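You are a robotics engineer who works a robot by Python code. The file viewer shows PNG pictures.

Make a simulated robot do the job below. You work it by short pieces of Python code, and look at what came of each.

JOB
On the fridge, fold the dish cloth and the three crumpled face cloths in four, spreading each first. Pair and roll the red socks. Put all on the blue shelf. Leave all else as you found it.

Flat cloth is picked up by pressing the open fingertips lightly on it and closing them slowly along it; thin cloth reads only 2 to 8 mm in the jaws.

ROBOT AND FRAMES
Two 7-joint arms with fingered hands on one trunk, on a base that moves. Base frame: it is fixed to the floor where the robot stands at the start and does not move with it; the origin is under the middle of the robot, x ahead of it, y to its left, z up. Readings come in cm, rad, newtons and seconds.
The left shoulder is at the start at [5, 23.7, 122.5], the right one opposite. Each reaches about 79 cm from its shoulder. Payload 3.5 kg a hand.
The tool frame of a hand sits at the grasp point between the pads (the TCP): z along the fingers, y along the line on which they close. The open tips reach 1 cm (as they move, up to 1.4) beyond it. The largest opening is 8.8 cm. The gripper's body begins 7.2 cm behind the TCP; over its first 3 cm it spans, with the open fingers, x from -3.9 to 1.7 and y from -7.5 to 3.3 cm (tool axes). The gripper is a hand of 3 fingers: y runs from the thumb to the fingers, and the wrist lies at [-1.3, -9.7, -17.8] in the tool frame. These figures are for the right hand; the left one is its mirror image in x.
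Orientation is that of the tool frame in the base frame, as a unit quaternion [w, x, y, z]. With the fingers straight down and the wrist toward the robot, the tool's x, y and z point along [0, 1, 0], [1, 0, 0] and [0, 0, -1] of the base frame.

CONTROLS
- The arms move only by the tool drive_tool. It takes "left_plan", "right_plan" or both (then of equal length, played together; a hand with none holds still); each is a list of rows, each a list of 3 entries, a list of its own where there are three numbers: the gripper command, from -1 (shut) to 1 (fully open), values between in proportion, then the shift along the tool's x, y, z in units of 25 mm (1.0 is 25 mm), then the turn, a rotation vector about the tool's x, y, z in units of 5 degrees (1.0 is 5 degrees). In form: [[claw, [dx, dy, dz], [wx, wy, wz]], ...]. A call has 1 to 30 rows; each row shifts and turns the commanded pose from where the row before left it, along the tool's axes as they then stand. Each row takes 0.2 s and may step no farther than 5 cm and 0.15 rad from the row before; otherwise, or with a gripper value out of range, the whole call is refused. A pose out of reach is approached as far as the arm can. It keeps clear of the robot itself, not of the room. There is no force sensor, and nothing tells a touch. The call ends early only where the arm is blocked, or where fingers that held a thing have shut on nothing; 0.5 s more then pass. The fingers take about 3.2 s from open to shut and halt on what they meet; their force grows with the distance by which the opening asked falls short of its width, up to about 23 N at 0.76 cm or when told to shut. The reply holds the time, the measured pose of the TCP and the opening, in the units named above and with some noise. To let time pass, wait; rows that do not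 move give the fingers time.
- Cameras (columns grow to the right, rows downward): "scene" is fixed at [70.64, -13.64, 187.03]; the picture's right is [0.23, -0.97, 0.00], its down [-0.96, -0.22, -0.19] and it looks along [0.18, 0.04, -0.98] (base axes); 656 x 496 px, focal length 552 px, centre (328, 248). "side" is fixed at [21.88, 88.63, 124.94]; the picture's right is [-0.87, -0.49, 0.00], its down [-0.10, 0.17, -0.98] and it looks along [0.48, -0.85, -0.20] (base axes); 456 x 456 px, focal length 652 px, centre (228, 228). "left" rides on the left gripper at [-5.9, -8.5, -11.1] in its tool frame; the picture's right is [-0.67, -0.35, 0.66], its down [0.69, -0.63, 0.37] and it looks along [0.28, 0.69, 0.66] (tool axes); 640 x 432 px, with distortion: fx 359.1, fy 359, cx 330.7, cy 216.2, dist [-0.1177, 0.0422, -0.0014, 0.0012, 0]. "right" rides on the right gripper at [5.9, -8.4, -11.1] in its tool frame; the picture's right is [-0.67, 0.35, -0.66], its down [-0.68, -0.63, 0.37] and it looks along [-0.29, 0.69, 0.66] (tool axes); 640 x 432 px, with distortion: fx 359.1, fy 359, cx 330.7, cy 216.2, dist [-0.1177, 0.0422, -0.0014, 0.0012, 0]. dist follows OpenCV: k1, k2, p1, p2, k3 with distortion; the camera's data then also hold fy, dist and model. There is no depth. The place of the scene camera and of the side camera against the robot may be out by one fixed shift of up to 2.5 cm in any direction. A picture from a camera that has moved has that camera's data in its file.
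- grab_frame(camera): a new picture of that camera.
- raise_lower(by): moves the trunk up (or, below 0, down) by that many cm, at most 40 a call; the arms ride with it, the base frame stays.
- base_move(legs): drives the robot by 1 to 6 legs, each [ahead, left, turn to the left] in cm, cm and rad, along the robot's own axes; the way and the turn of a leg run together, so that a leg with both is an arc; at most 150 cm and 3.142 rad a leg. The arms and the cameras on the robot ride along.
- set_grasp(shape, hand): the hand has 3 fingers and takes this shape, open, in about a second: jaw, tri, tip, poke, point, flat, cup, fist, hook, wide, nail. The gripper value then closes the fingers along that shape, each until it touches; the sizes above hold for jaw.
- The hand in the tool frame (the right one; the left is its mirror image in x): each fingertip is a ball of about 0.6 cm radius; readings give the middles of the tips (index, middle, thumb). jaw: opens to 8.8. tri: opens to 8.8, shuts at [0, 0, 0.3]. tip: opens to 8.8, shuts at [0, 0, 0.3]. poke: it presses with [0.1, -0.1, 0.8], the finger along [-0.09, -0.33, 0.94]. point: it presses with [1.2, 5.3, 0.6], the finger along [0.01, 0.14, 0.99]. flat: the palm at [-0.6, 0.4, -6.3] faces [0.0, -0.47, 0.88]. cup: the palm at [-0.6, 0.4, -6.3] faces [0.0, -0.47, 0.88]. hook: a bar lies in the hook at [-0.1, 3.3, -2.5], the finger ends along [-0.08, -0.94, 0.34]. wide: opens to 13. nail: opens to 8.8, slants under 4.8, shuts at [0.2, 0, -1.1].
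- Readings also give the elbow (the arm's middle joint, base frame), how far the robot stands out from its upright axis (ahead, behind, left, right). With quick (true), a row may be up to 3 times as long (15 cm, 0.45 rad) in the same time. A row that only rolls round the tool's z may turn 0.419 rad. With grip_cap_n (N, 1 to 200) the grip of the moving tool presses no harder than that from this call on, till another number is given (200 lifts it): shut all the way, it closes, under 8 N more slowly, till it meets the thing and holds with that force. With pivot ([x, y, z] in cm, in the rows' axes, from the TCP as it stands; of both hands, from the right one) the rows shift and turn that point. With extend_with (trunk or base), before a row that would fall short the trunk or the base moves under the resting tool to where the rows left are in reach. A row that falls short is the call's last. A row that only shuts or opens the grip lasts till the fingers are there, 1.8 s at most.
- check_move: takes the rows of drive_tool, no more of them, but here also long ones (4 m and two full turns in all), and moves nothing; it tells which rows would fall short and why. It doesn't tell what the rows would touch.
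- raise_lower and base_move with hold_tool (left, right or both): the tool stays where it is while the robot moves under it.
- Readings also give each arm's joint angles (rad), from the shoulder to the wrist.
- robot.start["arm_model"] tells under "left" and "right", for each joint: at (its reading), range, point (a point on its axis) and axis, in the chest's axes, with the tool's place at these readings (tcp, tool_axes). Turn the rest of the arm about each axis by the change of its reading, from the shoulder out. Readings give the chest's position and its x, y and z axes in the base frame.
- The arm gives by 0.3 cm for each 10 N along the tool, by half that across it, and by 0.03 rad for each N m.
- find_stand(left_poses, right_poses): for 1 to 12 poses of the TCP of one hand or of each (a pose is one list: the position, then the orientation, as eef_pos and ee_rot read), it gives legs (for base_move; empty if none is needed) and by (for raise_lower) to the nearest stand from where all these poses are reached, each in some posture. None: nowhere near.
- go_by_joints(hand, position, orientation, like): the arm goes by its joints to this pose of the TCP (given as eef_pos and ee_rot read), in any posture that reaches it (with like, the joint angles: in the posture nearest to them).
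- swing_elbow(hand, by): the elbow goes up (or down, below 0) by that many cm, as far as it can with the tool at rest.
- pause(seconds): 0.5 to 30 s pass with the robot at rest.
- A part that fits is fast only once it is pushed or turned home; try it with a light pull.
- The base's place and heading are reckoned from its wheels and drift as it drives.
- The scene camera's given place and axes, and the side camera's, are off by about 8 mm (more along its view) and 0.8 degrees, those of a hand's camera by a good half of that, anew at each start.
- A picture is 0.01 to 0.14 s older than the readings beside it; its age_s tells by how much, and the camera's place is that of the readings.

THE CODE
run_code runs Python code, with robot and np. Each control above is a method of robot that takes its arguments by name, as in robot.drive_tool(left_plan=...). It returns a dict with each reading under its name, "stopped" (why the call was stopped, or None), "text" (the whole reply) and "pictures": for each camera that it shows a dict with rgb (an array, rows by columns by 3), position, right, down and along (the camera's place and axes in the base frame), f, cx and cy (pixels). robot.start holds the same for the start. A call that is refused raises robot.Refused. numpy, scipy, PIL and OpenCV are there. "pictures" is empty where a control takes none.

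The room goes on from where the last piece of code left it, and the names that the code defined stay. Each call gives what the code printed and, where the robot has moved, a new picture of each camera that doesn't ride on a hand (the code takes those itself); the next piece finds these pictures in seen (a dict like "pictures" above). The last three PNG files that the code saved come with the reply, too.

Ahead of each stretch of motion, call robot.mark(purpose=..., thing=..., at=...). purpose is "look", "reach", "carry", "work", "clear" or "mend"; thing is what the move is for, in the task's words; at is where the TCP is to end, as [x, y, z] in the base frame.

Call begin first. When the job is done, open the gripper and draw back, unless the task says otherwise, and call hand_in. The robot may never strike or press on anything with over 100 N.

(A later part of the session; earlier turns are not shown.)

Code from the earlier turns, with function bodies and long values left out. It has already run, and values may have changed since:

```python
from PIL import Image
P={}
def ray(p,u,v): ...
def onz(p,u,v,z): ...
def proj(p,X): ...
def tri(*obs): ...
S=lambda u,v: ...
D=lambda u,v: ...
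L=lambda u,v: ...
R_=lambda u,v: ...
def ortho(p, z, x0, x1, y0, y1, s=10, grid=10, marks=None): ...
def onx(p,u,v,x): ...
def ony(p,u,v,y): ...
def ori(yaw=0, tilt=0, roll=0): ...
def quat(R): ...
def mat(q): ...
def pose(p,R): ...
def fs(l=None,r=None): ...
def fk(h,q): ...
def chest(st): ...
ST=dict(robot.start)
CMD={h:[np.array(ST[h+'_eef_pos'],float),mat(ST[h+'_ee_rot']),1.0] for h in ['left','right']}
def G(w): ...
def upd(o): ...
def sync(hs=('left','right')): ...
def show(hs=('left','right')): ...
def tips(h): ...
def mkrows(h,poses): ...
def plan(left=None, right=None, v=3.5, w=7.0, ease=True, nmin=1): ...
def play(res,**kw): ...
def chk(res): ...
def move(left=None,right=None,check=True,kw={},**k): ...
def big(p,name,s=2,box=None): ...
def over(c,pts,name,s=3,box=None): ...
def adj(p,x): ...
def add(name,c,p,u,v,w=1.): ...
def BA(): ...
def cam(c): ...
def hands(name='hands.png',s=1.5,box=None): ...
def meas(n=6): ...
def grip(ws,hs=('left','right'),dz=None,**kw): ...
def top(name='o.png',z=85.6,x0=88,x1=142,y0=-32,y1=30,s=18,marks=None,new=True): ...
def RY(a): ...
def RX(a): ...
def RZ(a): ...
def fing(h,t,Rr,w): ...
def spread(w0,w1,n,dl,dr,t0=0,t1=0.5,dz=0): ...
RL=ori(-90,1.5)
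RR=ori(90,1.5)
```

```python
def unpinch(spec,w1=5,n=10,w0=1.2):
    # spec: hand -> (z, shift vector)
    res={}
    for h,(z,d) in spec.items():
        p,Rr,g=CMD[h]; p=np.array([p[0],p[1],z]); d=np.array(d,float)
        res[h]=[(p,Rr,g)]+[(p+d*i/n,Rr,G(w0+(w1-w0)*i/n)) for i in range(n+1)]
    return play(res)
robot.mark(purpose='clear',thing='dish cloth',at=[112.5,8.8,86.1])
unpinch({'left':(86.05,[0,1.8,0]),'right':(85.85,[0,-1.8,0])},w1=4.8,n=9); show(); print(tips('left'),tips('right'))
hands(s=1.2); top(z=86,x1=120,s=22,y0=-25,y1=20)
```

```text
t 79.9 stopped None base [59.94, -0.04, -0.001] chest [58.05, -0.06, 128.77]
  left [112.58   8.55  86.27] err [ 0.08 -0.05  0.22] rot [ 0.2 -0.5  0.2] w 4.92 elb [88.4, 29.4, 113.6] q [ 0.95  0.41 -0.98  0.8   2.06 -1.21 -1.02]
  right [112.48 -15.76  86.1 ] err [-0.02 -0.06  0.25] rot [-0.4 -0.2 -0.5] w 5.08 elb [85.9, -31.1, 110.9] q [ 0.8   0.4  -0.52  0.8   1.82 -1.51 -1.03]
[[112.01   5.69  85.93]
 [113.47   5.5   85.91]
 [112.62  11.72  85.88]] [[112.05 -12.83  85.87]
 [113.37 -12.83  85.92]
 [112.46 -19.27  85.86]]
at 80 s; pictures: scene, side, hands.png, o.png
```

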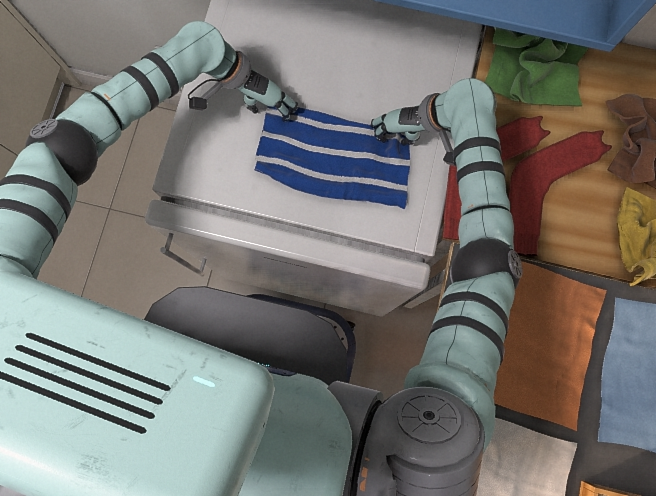

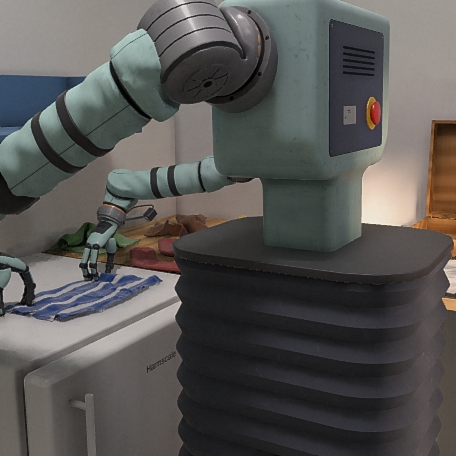

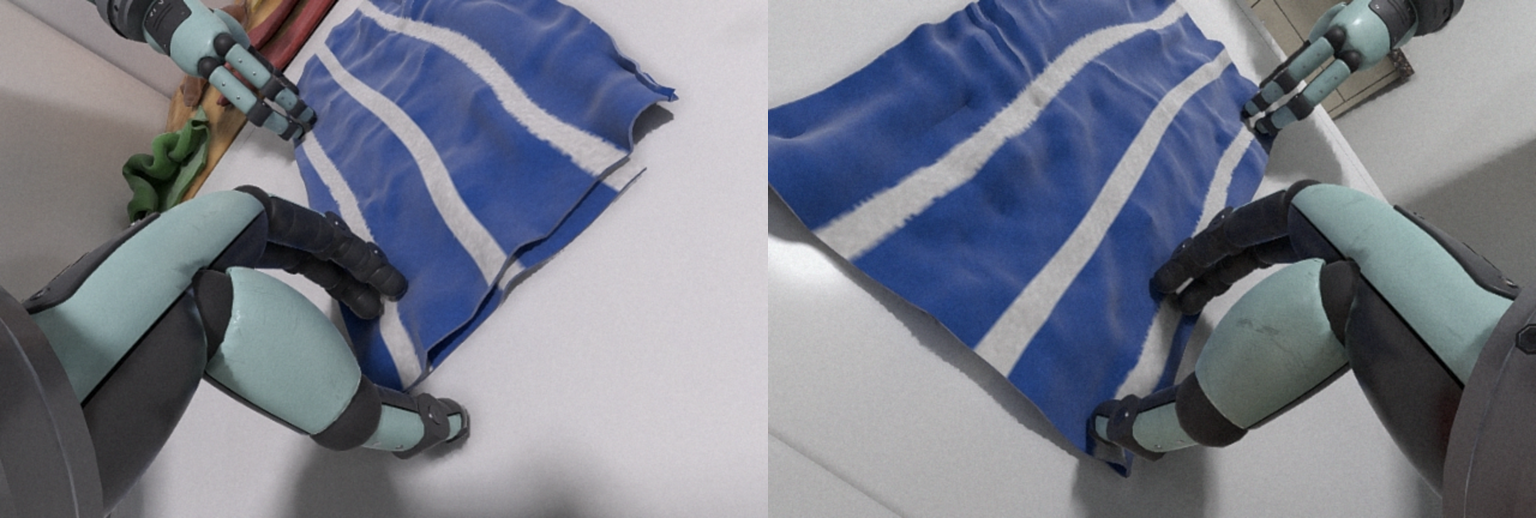

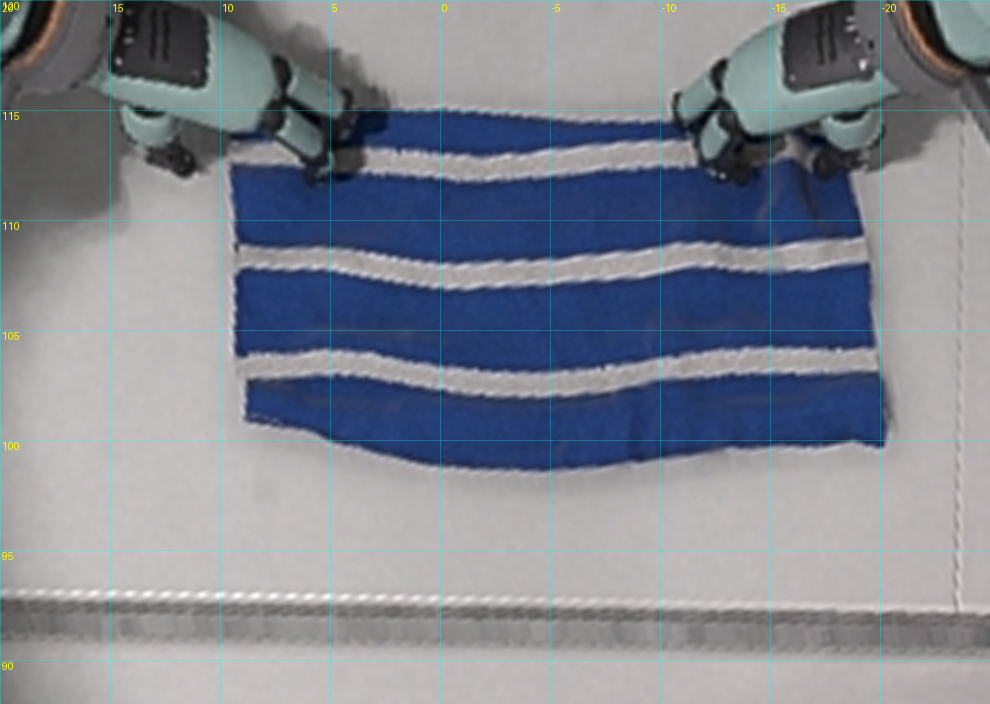

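```python
robot.mark(purpose='reach',thing='dish cloth',at=[112.3,-5,86.1])
move(left=[([112,8.3,88.5],RL,G(5)),([105,2,89.5],),([103.6,-5.3,88.3],),([103.6,-5.3,87.2],)],right=[([112.4,-15.6,88.5],RR,G(5)),([112.3,-11,89.5],),([112.2,-5,88.3],),([112.2,-5,87.1],)],v=2.2); show()
print(tips('left'),tips('right'))
hands(s=1.2); top(z=85.8,x1=120,s=22,y0=-25,y1=20)
```

```text
t 83.0 stopped None base [59.93, -0.04, -0.001] chest [58.07, -0.07, 128.87]
  left [103.72  -5.44  87.35] err [ 0.12 -0.14  0.15] rot [ 0.2 -0.5  0.2] w 5.06 elb [87.9, 27.1, 112.3] q [ 0.94  0.33 -1.17  1.22  1.68 -0.96 -0.5 ]
  right [112.19  -5.03  87.31] err [-0.01 -0.03  0.21] rot [-0.2 -0.2 -0.5] w 4.8 elb [87.0, -25.8, 111.0] q [ 0.86  0.24 -0.59  0.81  1.7  -1.4  -0.88]
[[103.25  -8.58  87.02]
 [104.74  -8.51  87.  ]
 [103.69  -2.32  87.01]] [[111.7   -1.92  87.06]
 [113.07  -1.9   87.08]
 [112.18  -8.07  87.05]]
at 83 s; pictures: scene, side, hands.png, o.png
```

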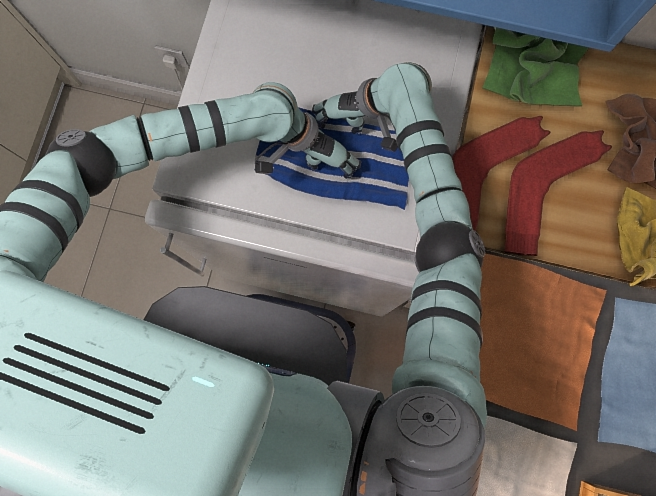

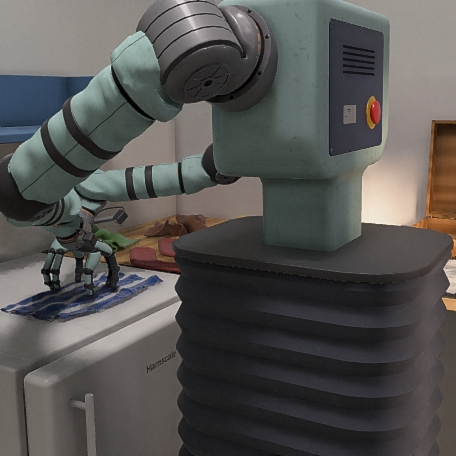

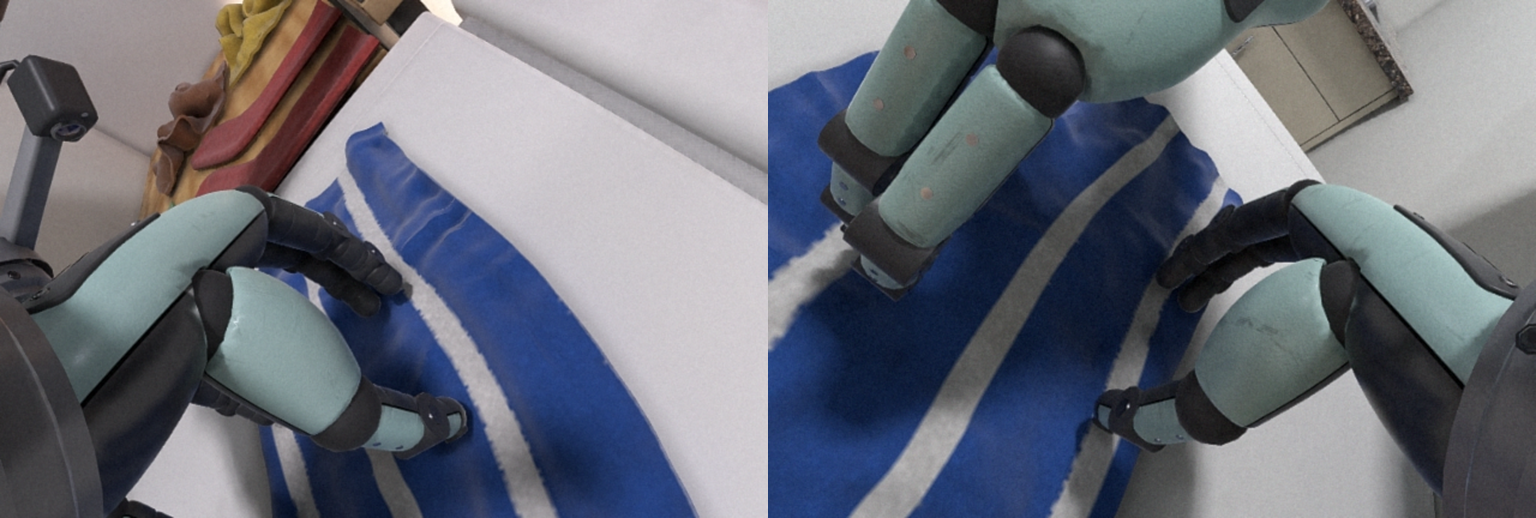

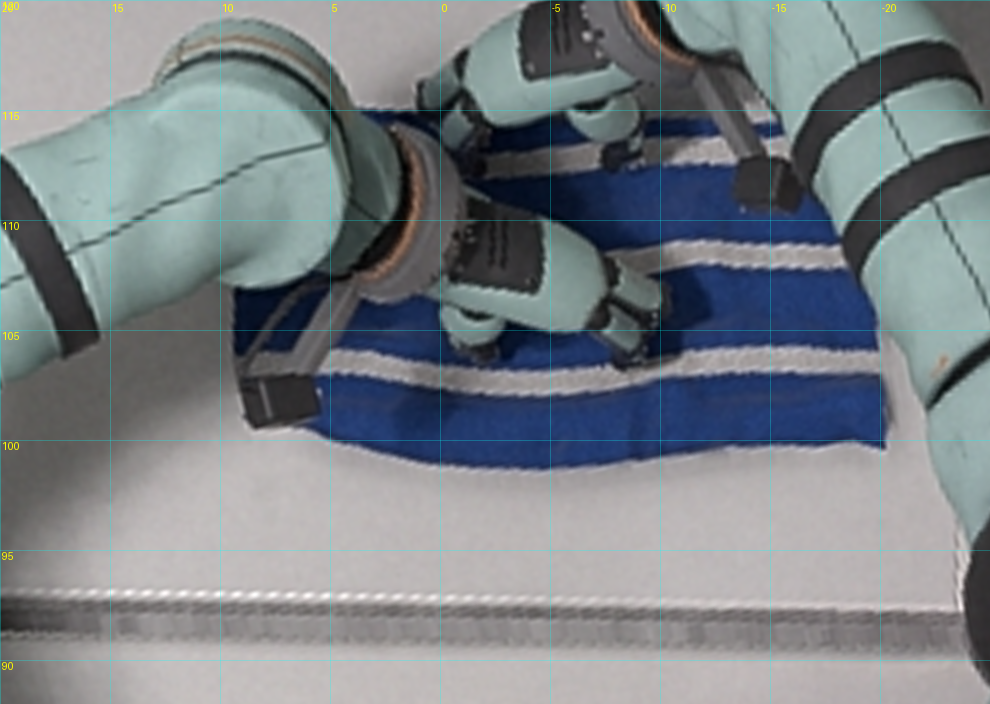

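```python
RL=ori(-90,1.2); RR=ori(90,1.9)
move(left=[([103.3,-5.3,85.95],RL)],right=[([112.2,-5,85.75],RR)],v=0.6); show(); print(tips('left'),tips('right'))
CL=[4.6,4.2,3.8,3.4,3.0,2.6,2.2,1.8,1.4,0,0]
grip(CL); show(); print(ST['left_fingertips'],ST['right_fingertips'])
top('o0.png',z=85.8,x1=120,s=22,y0=-25,y1=20)
robot.mark(purpose='work',thing='dish cloth',at=[110,-15,102])
move(left=[([103,-5.3,92],),([101.5,-8,100],RY(3)@RL),([101,-15,102.5],RY(6)@RL)],right=[([111.9,-5,92],),([110.4,-7.8,100],RY(5)@RR),([110,-15,102.5],RY(10)@RR)],v=1.8); show()
hands(s=1.2)
big(cam('side'),'side.png',6,(0,160,200,340))
```

```text
t 84.3 stopped None base [59.94, -0.04, -0.001] chest [57.95, -0.07, 128.88]
  left [103.46  -5.39  86.25] err [ 0.16 -0.09  0.3 ] rot [ 0.1 -0.6  0.2] w 5.04 elb [87.6, 26.7, 111.8] q [ 0.92  0.32 -1.17  1.19  1.68 -0.95 -0.53]
  right [112.2   -5.06  86.09] err [ 0.   -0.06  0.34] rot [-0.2 -0.   0.1] w 4.84 elb [87.19, -24.8, 111.2] q [ 0.88  0.21 -0.58  0.72  1.7  -1.39 -0.96]
[[102.99  -8.53  85.91]
 [104.48  -8.46  85.89]
 [103.44  -2.31  85.82]] [[111.67  -1.95  85.86]
 [113.04  -1.92  85.88]
 [112.15  -8.29  85.86]]
t 89.1 stopped None base [59.94, -0.04, -0.001] chest [58.01, -0.07, 128.87]
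  left [103.48  -5.39  86.19] err [ 0.18 -0.09  0.24] rot [ 0.1 -0.5  0.3] w 0.86 elb [87.6, 26.8, 111.8] q [ 0.92  0.32 -1.17  1.19  1.67 -0.95 -0.53]
  right [112.16  -5.09  85.96] err [-0.04 -0.09  0.21] rot [-0.2  0.1  0.1] w 0.96 elb [87.2, -24.91, 111.1] q [ 0.87  0.21 -0.58  0.72  1.71 -1.38 -0.96]
[[-0.98, 0.61, 0.12], [0.79, 0.8, 0.08], [0.0, -0.1, -0.16]] [[0.38, 0.94, 0.11], [-0.95, 0.81, 0.21], [-0.04, -0.14, -0.12]]
t 92.6 stopped None base [59.94, -0.04, -0.001] chest [58.05, -0.15, 128.78]
  left [101.05 -15.21 102.59] err [ 0.05 -0.21  0.09] rot [ 0.  -0.4  0.2] w 0.12 elb [92.4, 22.7, 120.7] q [ 1.26  0.28 -1.21  1.48  1.55 -1.08  0.08]
  right [109.92 -15.07 102.76] err [-0.08 -0.07  0.26] rot [-0.4  0.  -0.1] w 0.34 elb [83.8, -39.2, 113.4] q [ 0.74  0.68 -0.48  1.57  1.88 -1.62 -0.51]
at 93 s; pictures: scene, side, o0.png, hands.png, side.png
```

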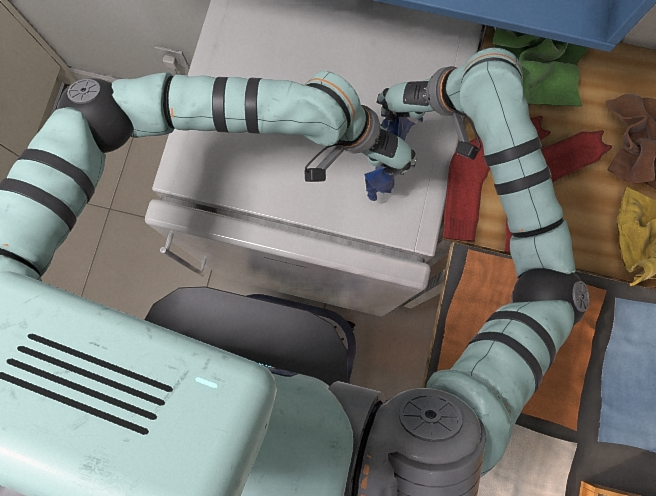

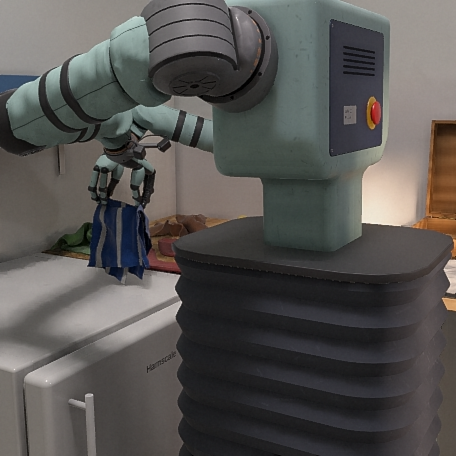

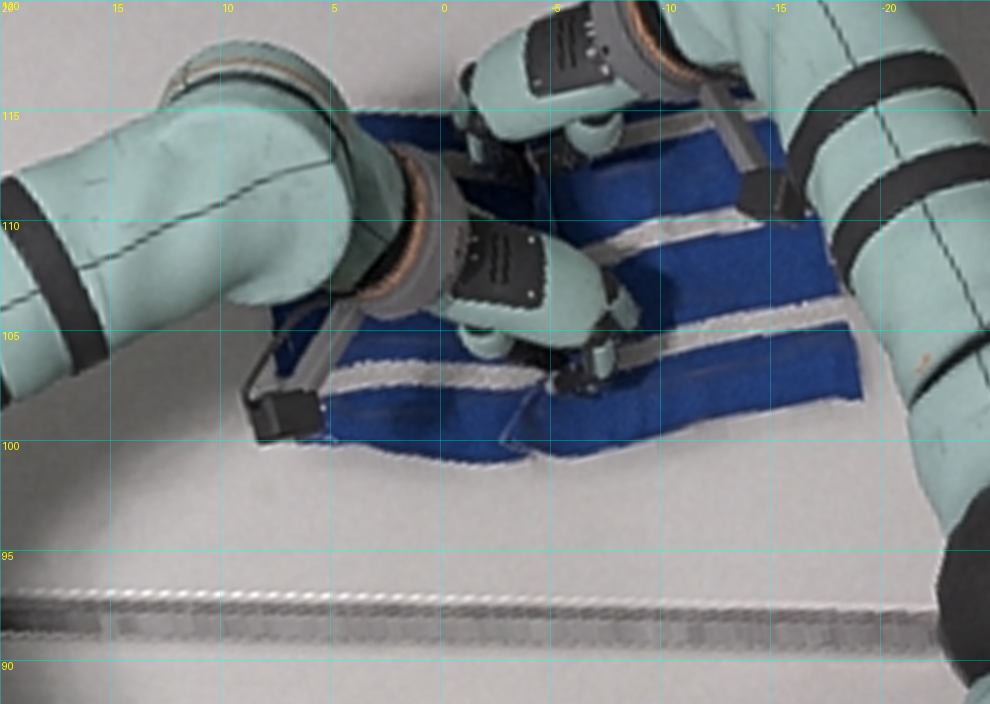

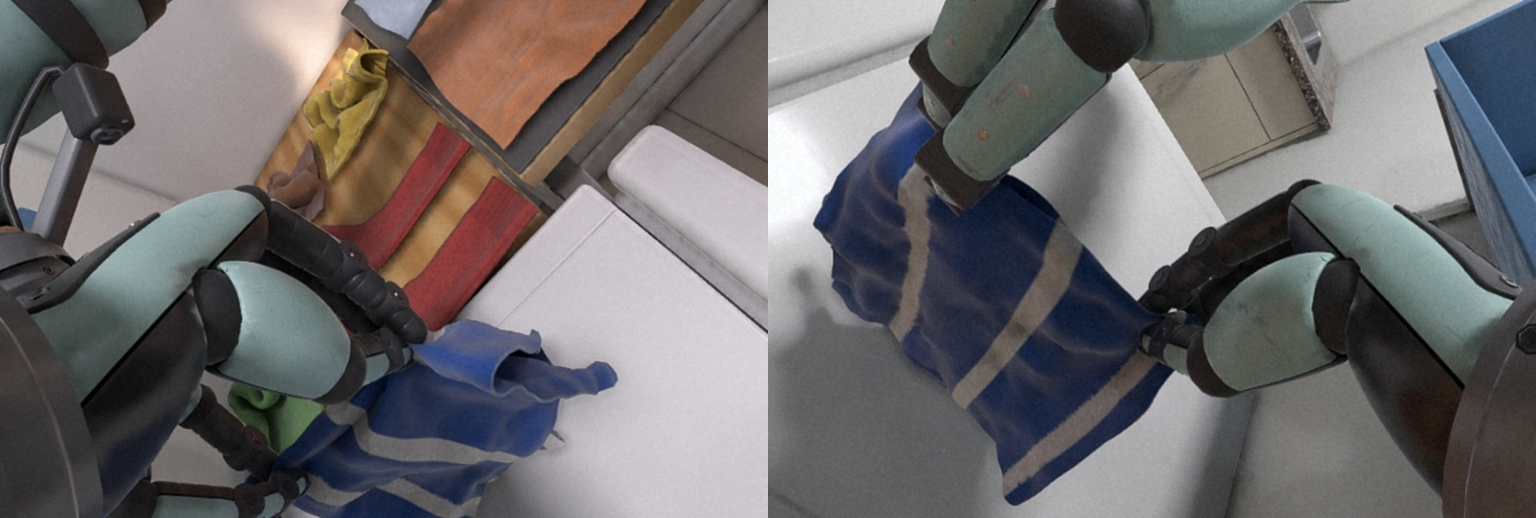

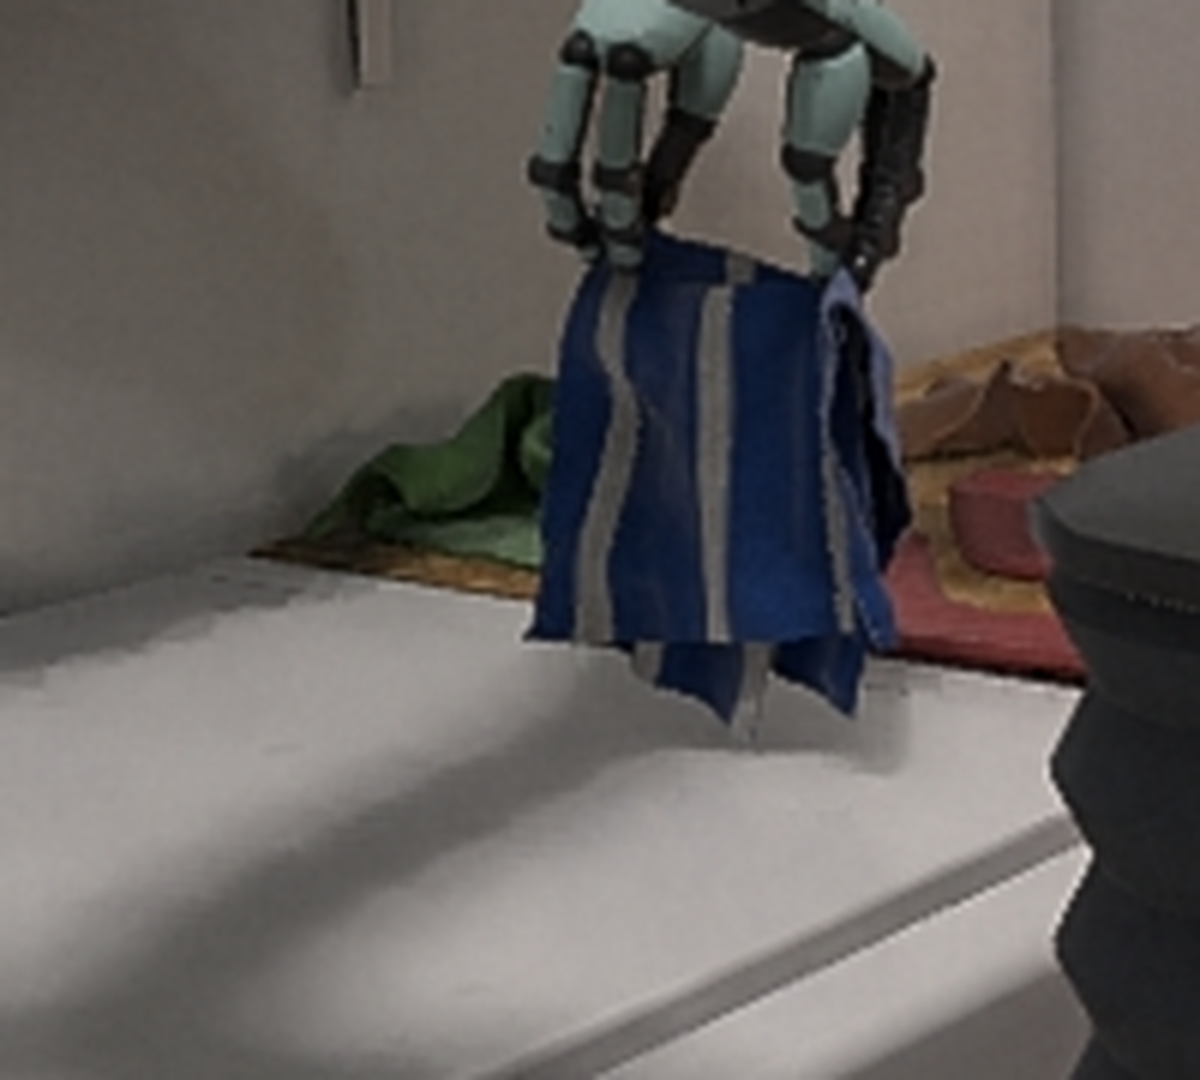

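```python
big(P['left'],'l.png',5,(260,240,540,432)); big(P['right'],'r.png',3,(20,50,380,432))
acc=np.mean([cam('side')['rgb'].astype(float) for i in range(4)],0)
im=(255*(acc/255)**0.7).astype(np.uint8)
Image.fromarray(im).crop((75,185,165,295)).resize((990,1210),Image.BICUBIC).save('side.png')
def ony2(p,u,v,y):
    o,d=ray(p,u,v); return o+d*(y-o[1])/d[1]
for uv in [(1010-768,505),(960-768,405),(895-768,340),(835-768,285),(815-768,225)]: print(uv,ony2(P['right'],uv[0]/1.2,uv[1]/1.2,-16))
print('white tip',tri((P['left'],562/1.2,443/1.2),(P['side'],748/6,160+745/6)))
print('blue tip',tri((P['left'],612/1.2,378/1.2),(P['side'],893/6,160+648/6)),tri((P['left'],612/1.2,378/1.2),(P['side'],855/6,160+715/6)))
```

```text
(242, 505) [126.21 -16.    73.57]
(192, 405) [111.62 -16.    86.52]
(127, 340) [106.07 -16.    87.53]
(67, 285) [102.01 -16.    87.55]
(47, 225) [ 99.59 -16.    91.37]
white tip (array([105.07, -14.14,  85.77]), array([0.05, 0.05]))
blue tip (array([ 98.88, -14.02,  90.08]), array([0.19, 0.19])) (array([100.02, -14.44,  87.5 ]), array([0.48, 0.48]))
at 94 s; pictures: l.png, r.png, side.png
```

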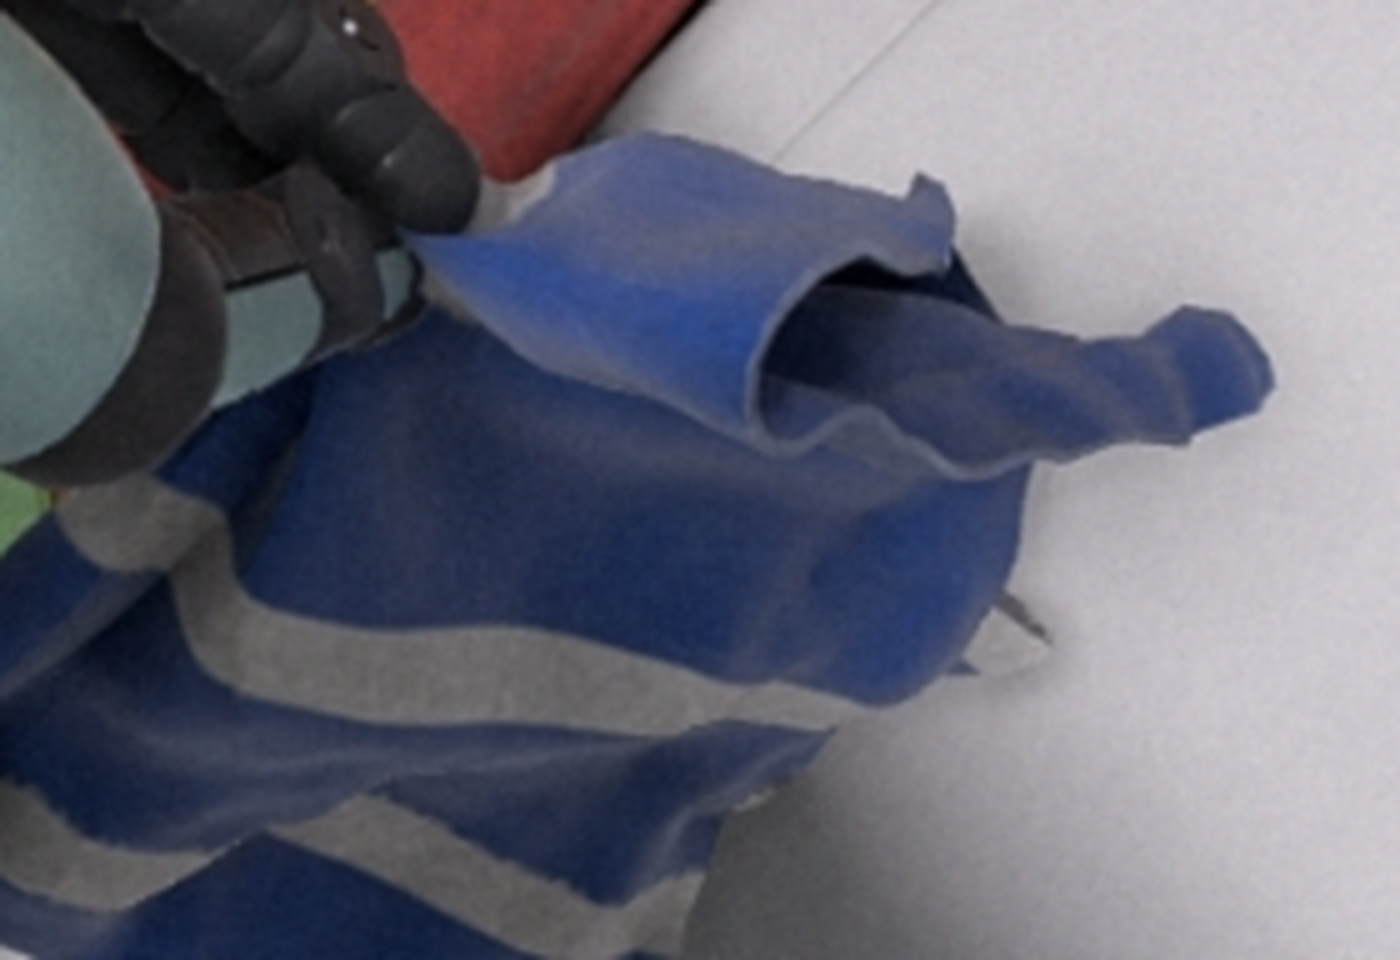

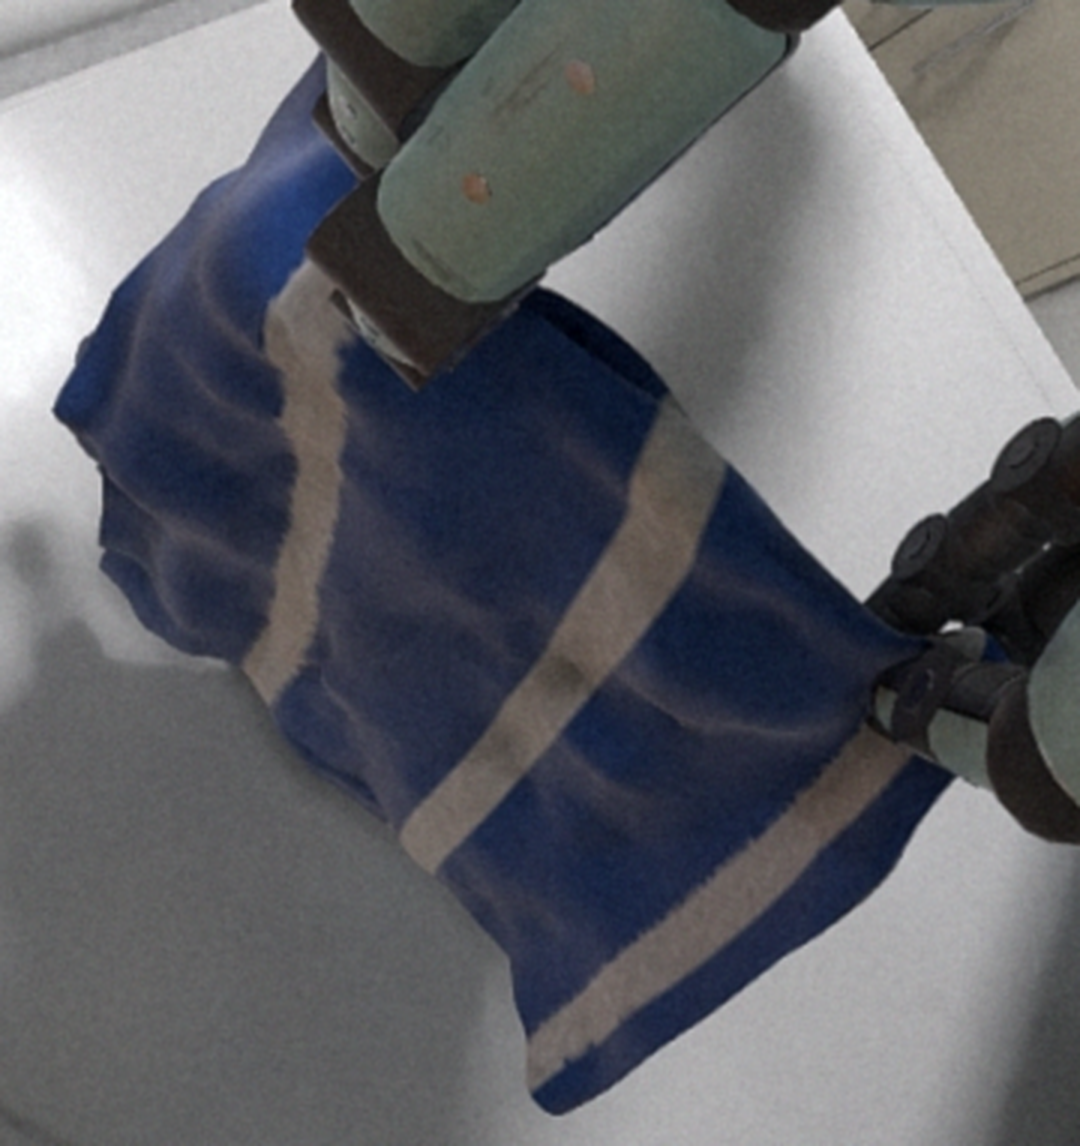

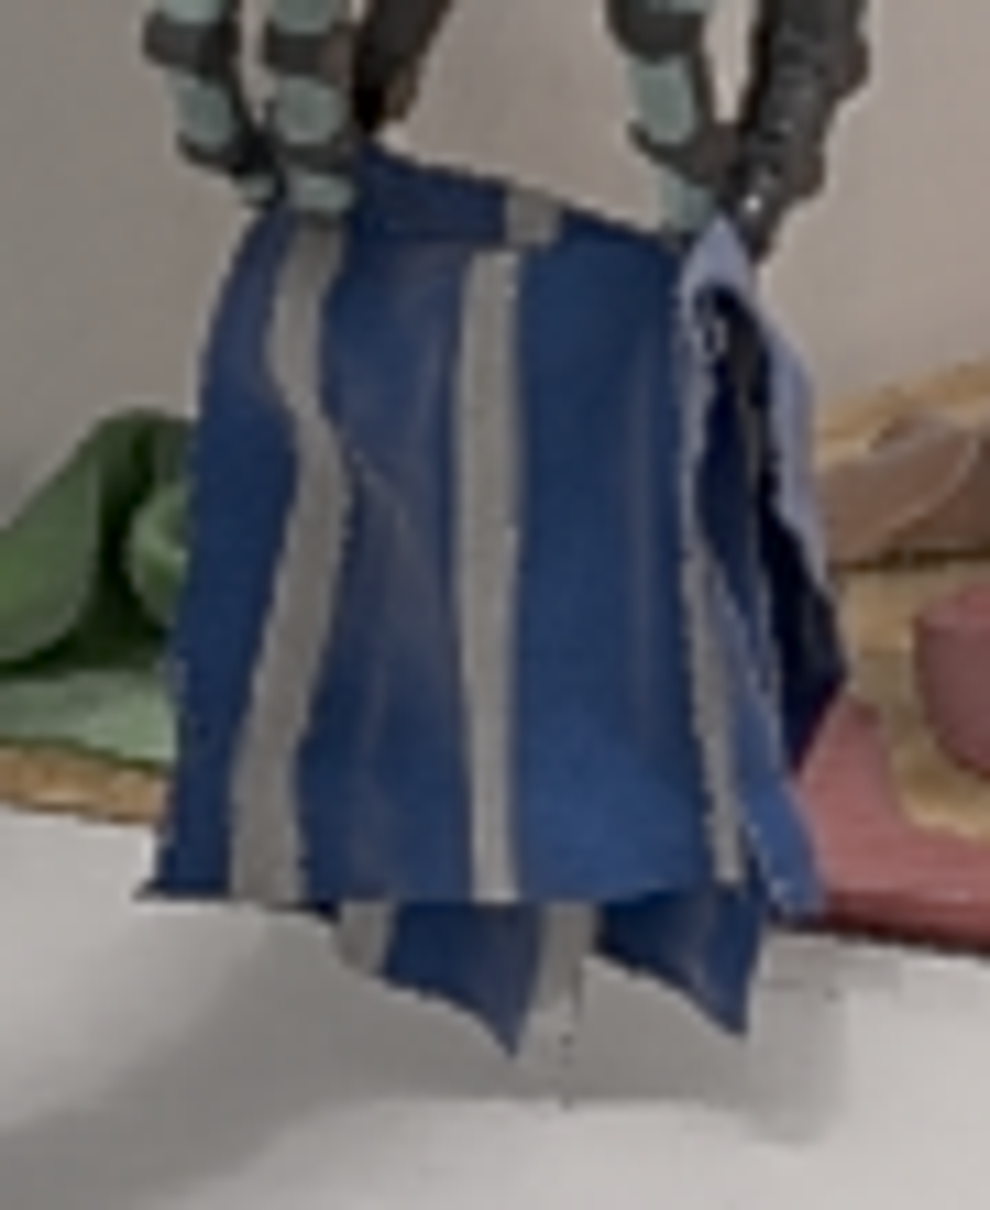

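```python
robot.mark(purpose='work',thing='dish cloth',at=[110,2.5,87])
move(left=[([100.8,-10,99.3],RX(-7)@RY(5)@RL),([100.8,-3.5,92.5],RX(-17)@RY(3)@RL),([100.8,2.5,87.0],RX(-25)@RL)],
     right=[([110.2,-10,99.3],RX(-7)@RY(10)@RR),([110.2,-3.5,92.5],RX(-17)@RY(10)@RR),([110.2,2.5,87.0],RX(-25)@RY(10)@RR)],v=1.5); show()
hands(s=1.2); top(z=86,x1=120,s=22,y0=-25,y1=20)
big(cam('side'),'side.png',8,(0,250,170,340))
```

```text
t 97.8 stopped None base [59.94, -0.04, -0.001] chest [58.03, 0.06, 128.78]
  left [100.91   2.51  87.12] err [0.11 0.01 0.12] rot [ 0.1 -0.7  0.2] w 0.1 elb [79.9, 35.8, 107.1] q [ 0.57  0.54 -0.88  1.35  2.16 -0.96 -1.18]
  right [110.22   2.55  87.16] err [0.02 0.05 0.16] rot [-0.3 -0.1 -0.2] w 0.32 elb [87.9, -19.1, 112.6] q [ 0.99  0.06 -0.9   0.88  1.26 -1.41 -0.43]
at 98 s; pictures: scene, side, hands.png, o.png, side.png
```

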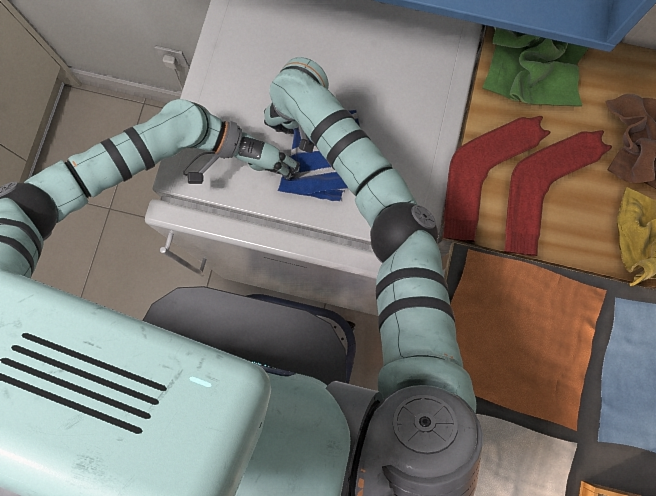

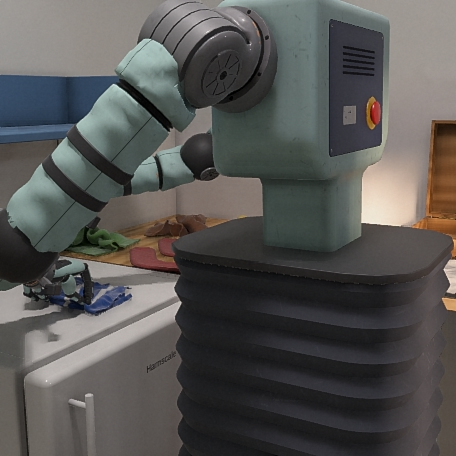

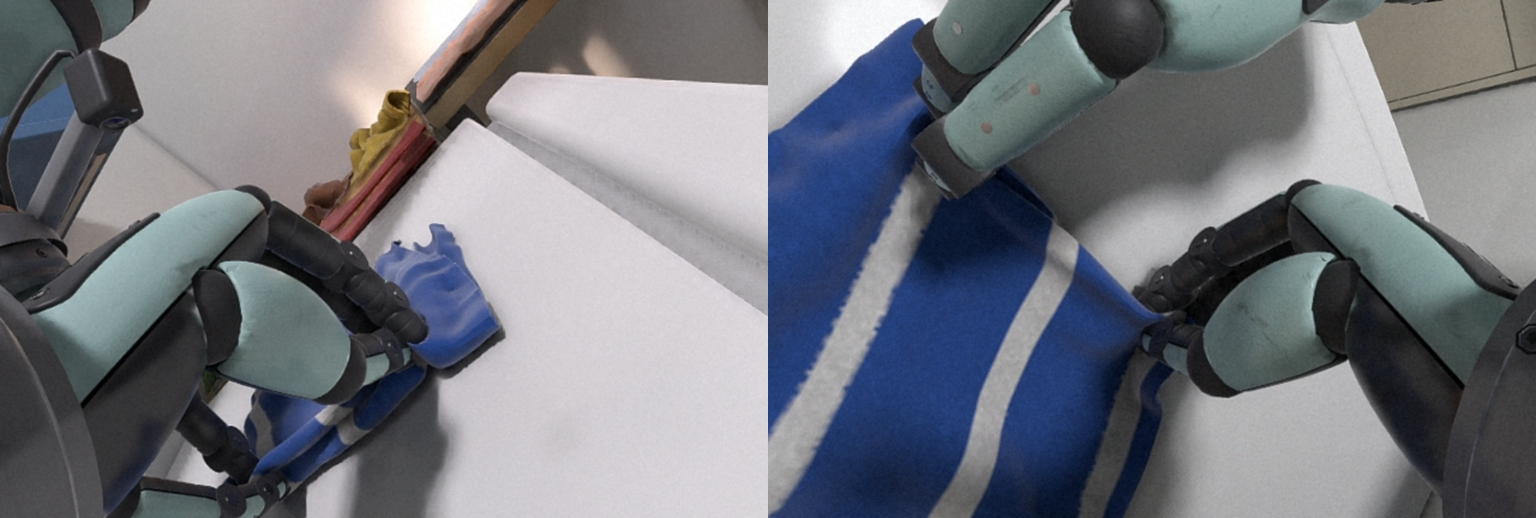

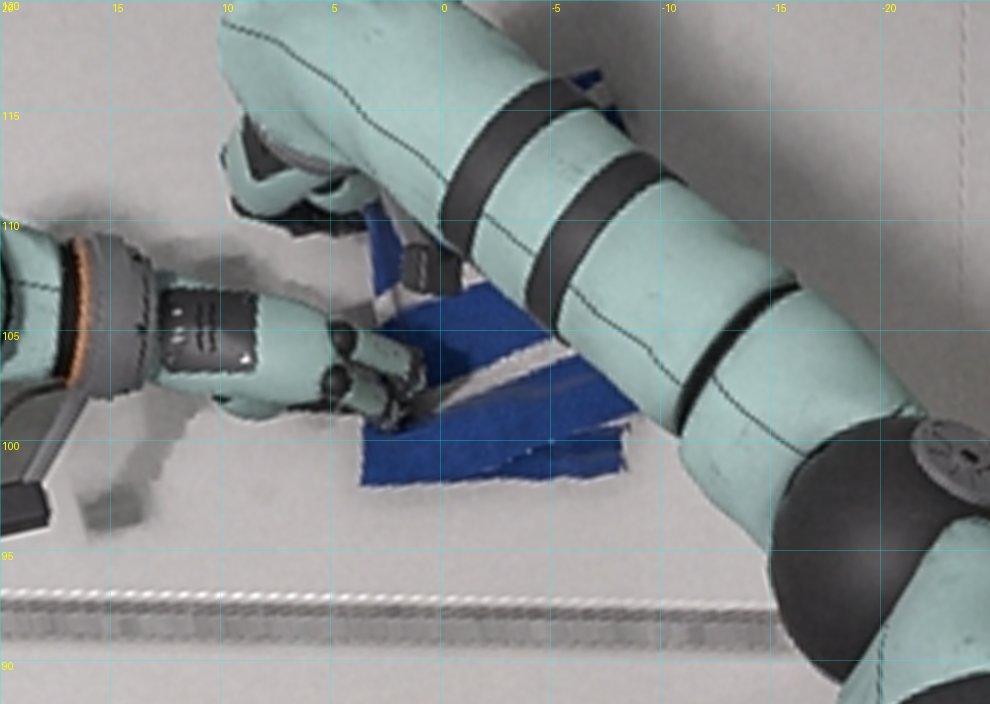

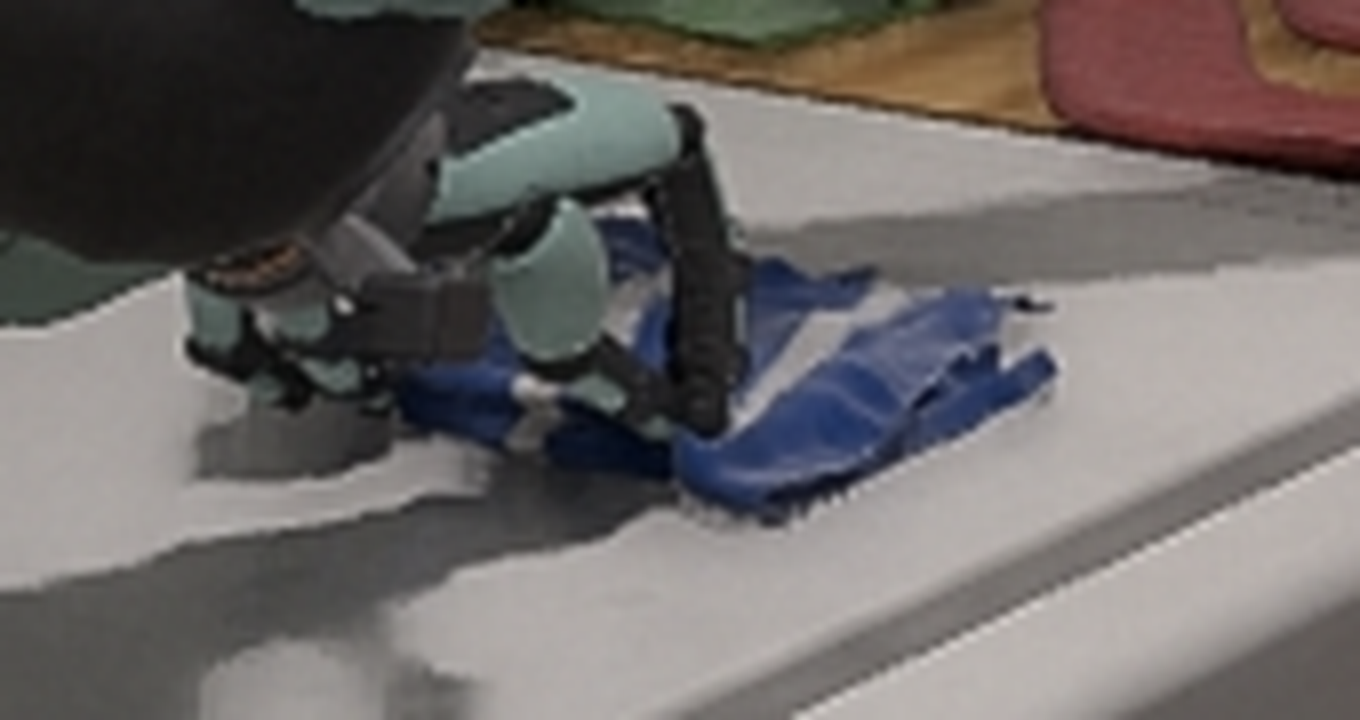

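```python
robot.mark(purpose='clear',thing='dish cloth',at=[108,-22,97])
move(left=[(CMD['left'][0]+[0,0,.3],None,G(2.6))],right=[(CMD['right'][0]+[0,0,.3],None,G(2.6))],nmin=5,ease=False)
move(left=[([100.8,4,91],RX(-12)@RL,G(4)),([103,9,93],ori(-60),G(5))],right=[([110,2,92],RX(-12)@RY(10)@RR,G(4)),([108,-22,96],ori(45),G(5))],v=3); show()
hands(s=1.2); top(z=86,x1=122,x0=92,s=30,y0=-20,y1=14)
big(cam('side'),'side.png',9,(10,260,160,330))
```

```text
t 104.0 stopped None base [59.94, -0.04, -0.001] chest [57.98, -0.09, 128.79]
  left [102.98   8.78  93.13] err [-0.02 -0.22  0.13] rot [ 0.1 -0.3  0.1] w 4.8 elb [83.7, 41.7, 116.1] q [ 0.82  0.84 -1.12  1.82  1.28 -0.93  0.31]
  right [107.93 -22.03  96.17] err [-0.07 -0.03  0.17] rot [-0.3 -0.1  0.1] w 4.78 elb [76.5, -42.8, 109.8] q [ 0.46  0.76 -0.41  1.74  1.42 -1.37  0.14]
at 104 s; pictures: scene, side, hands.png, o.png, side.png
```

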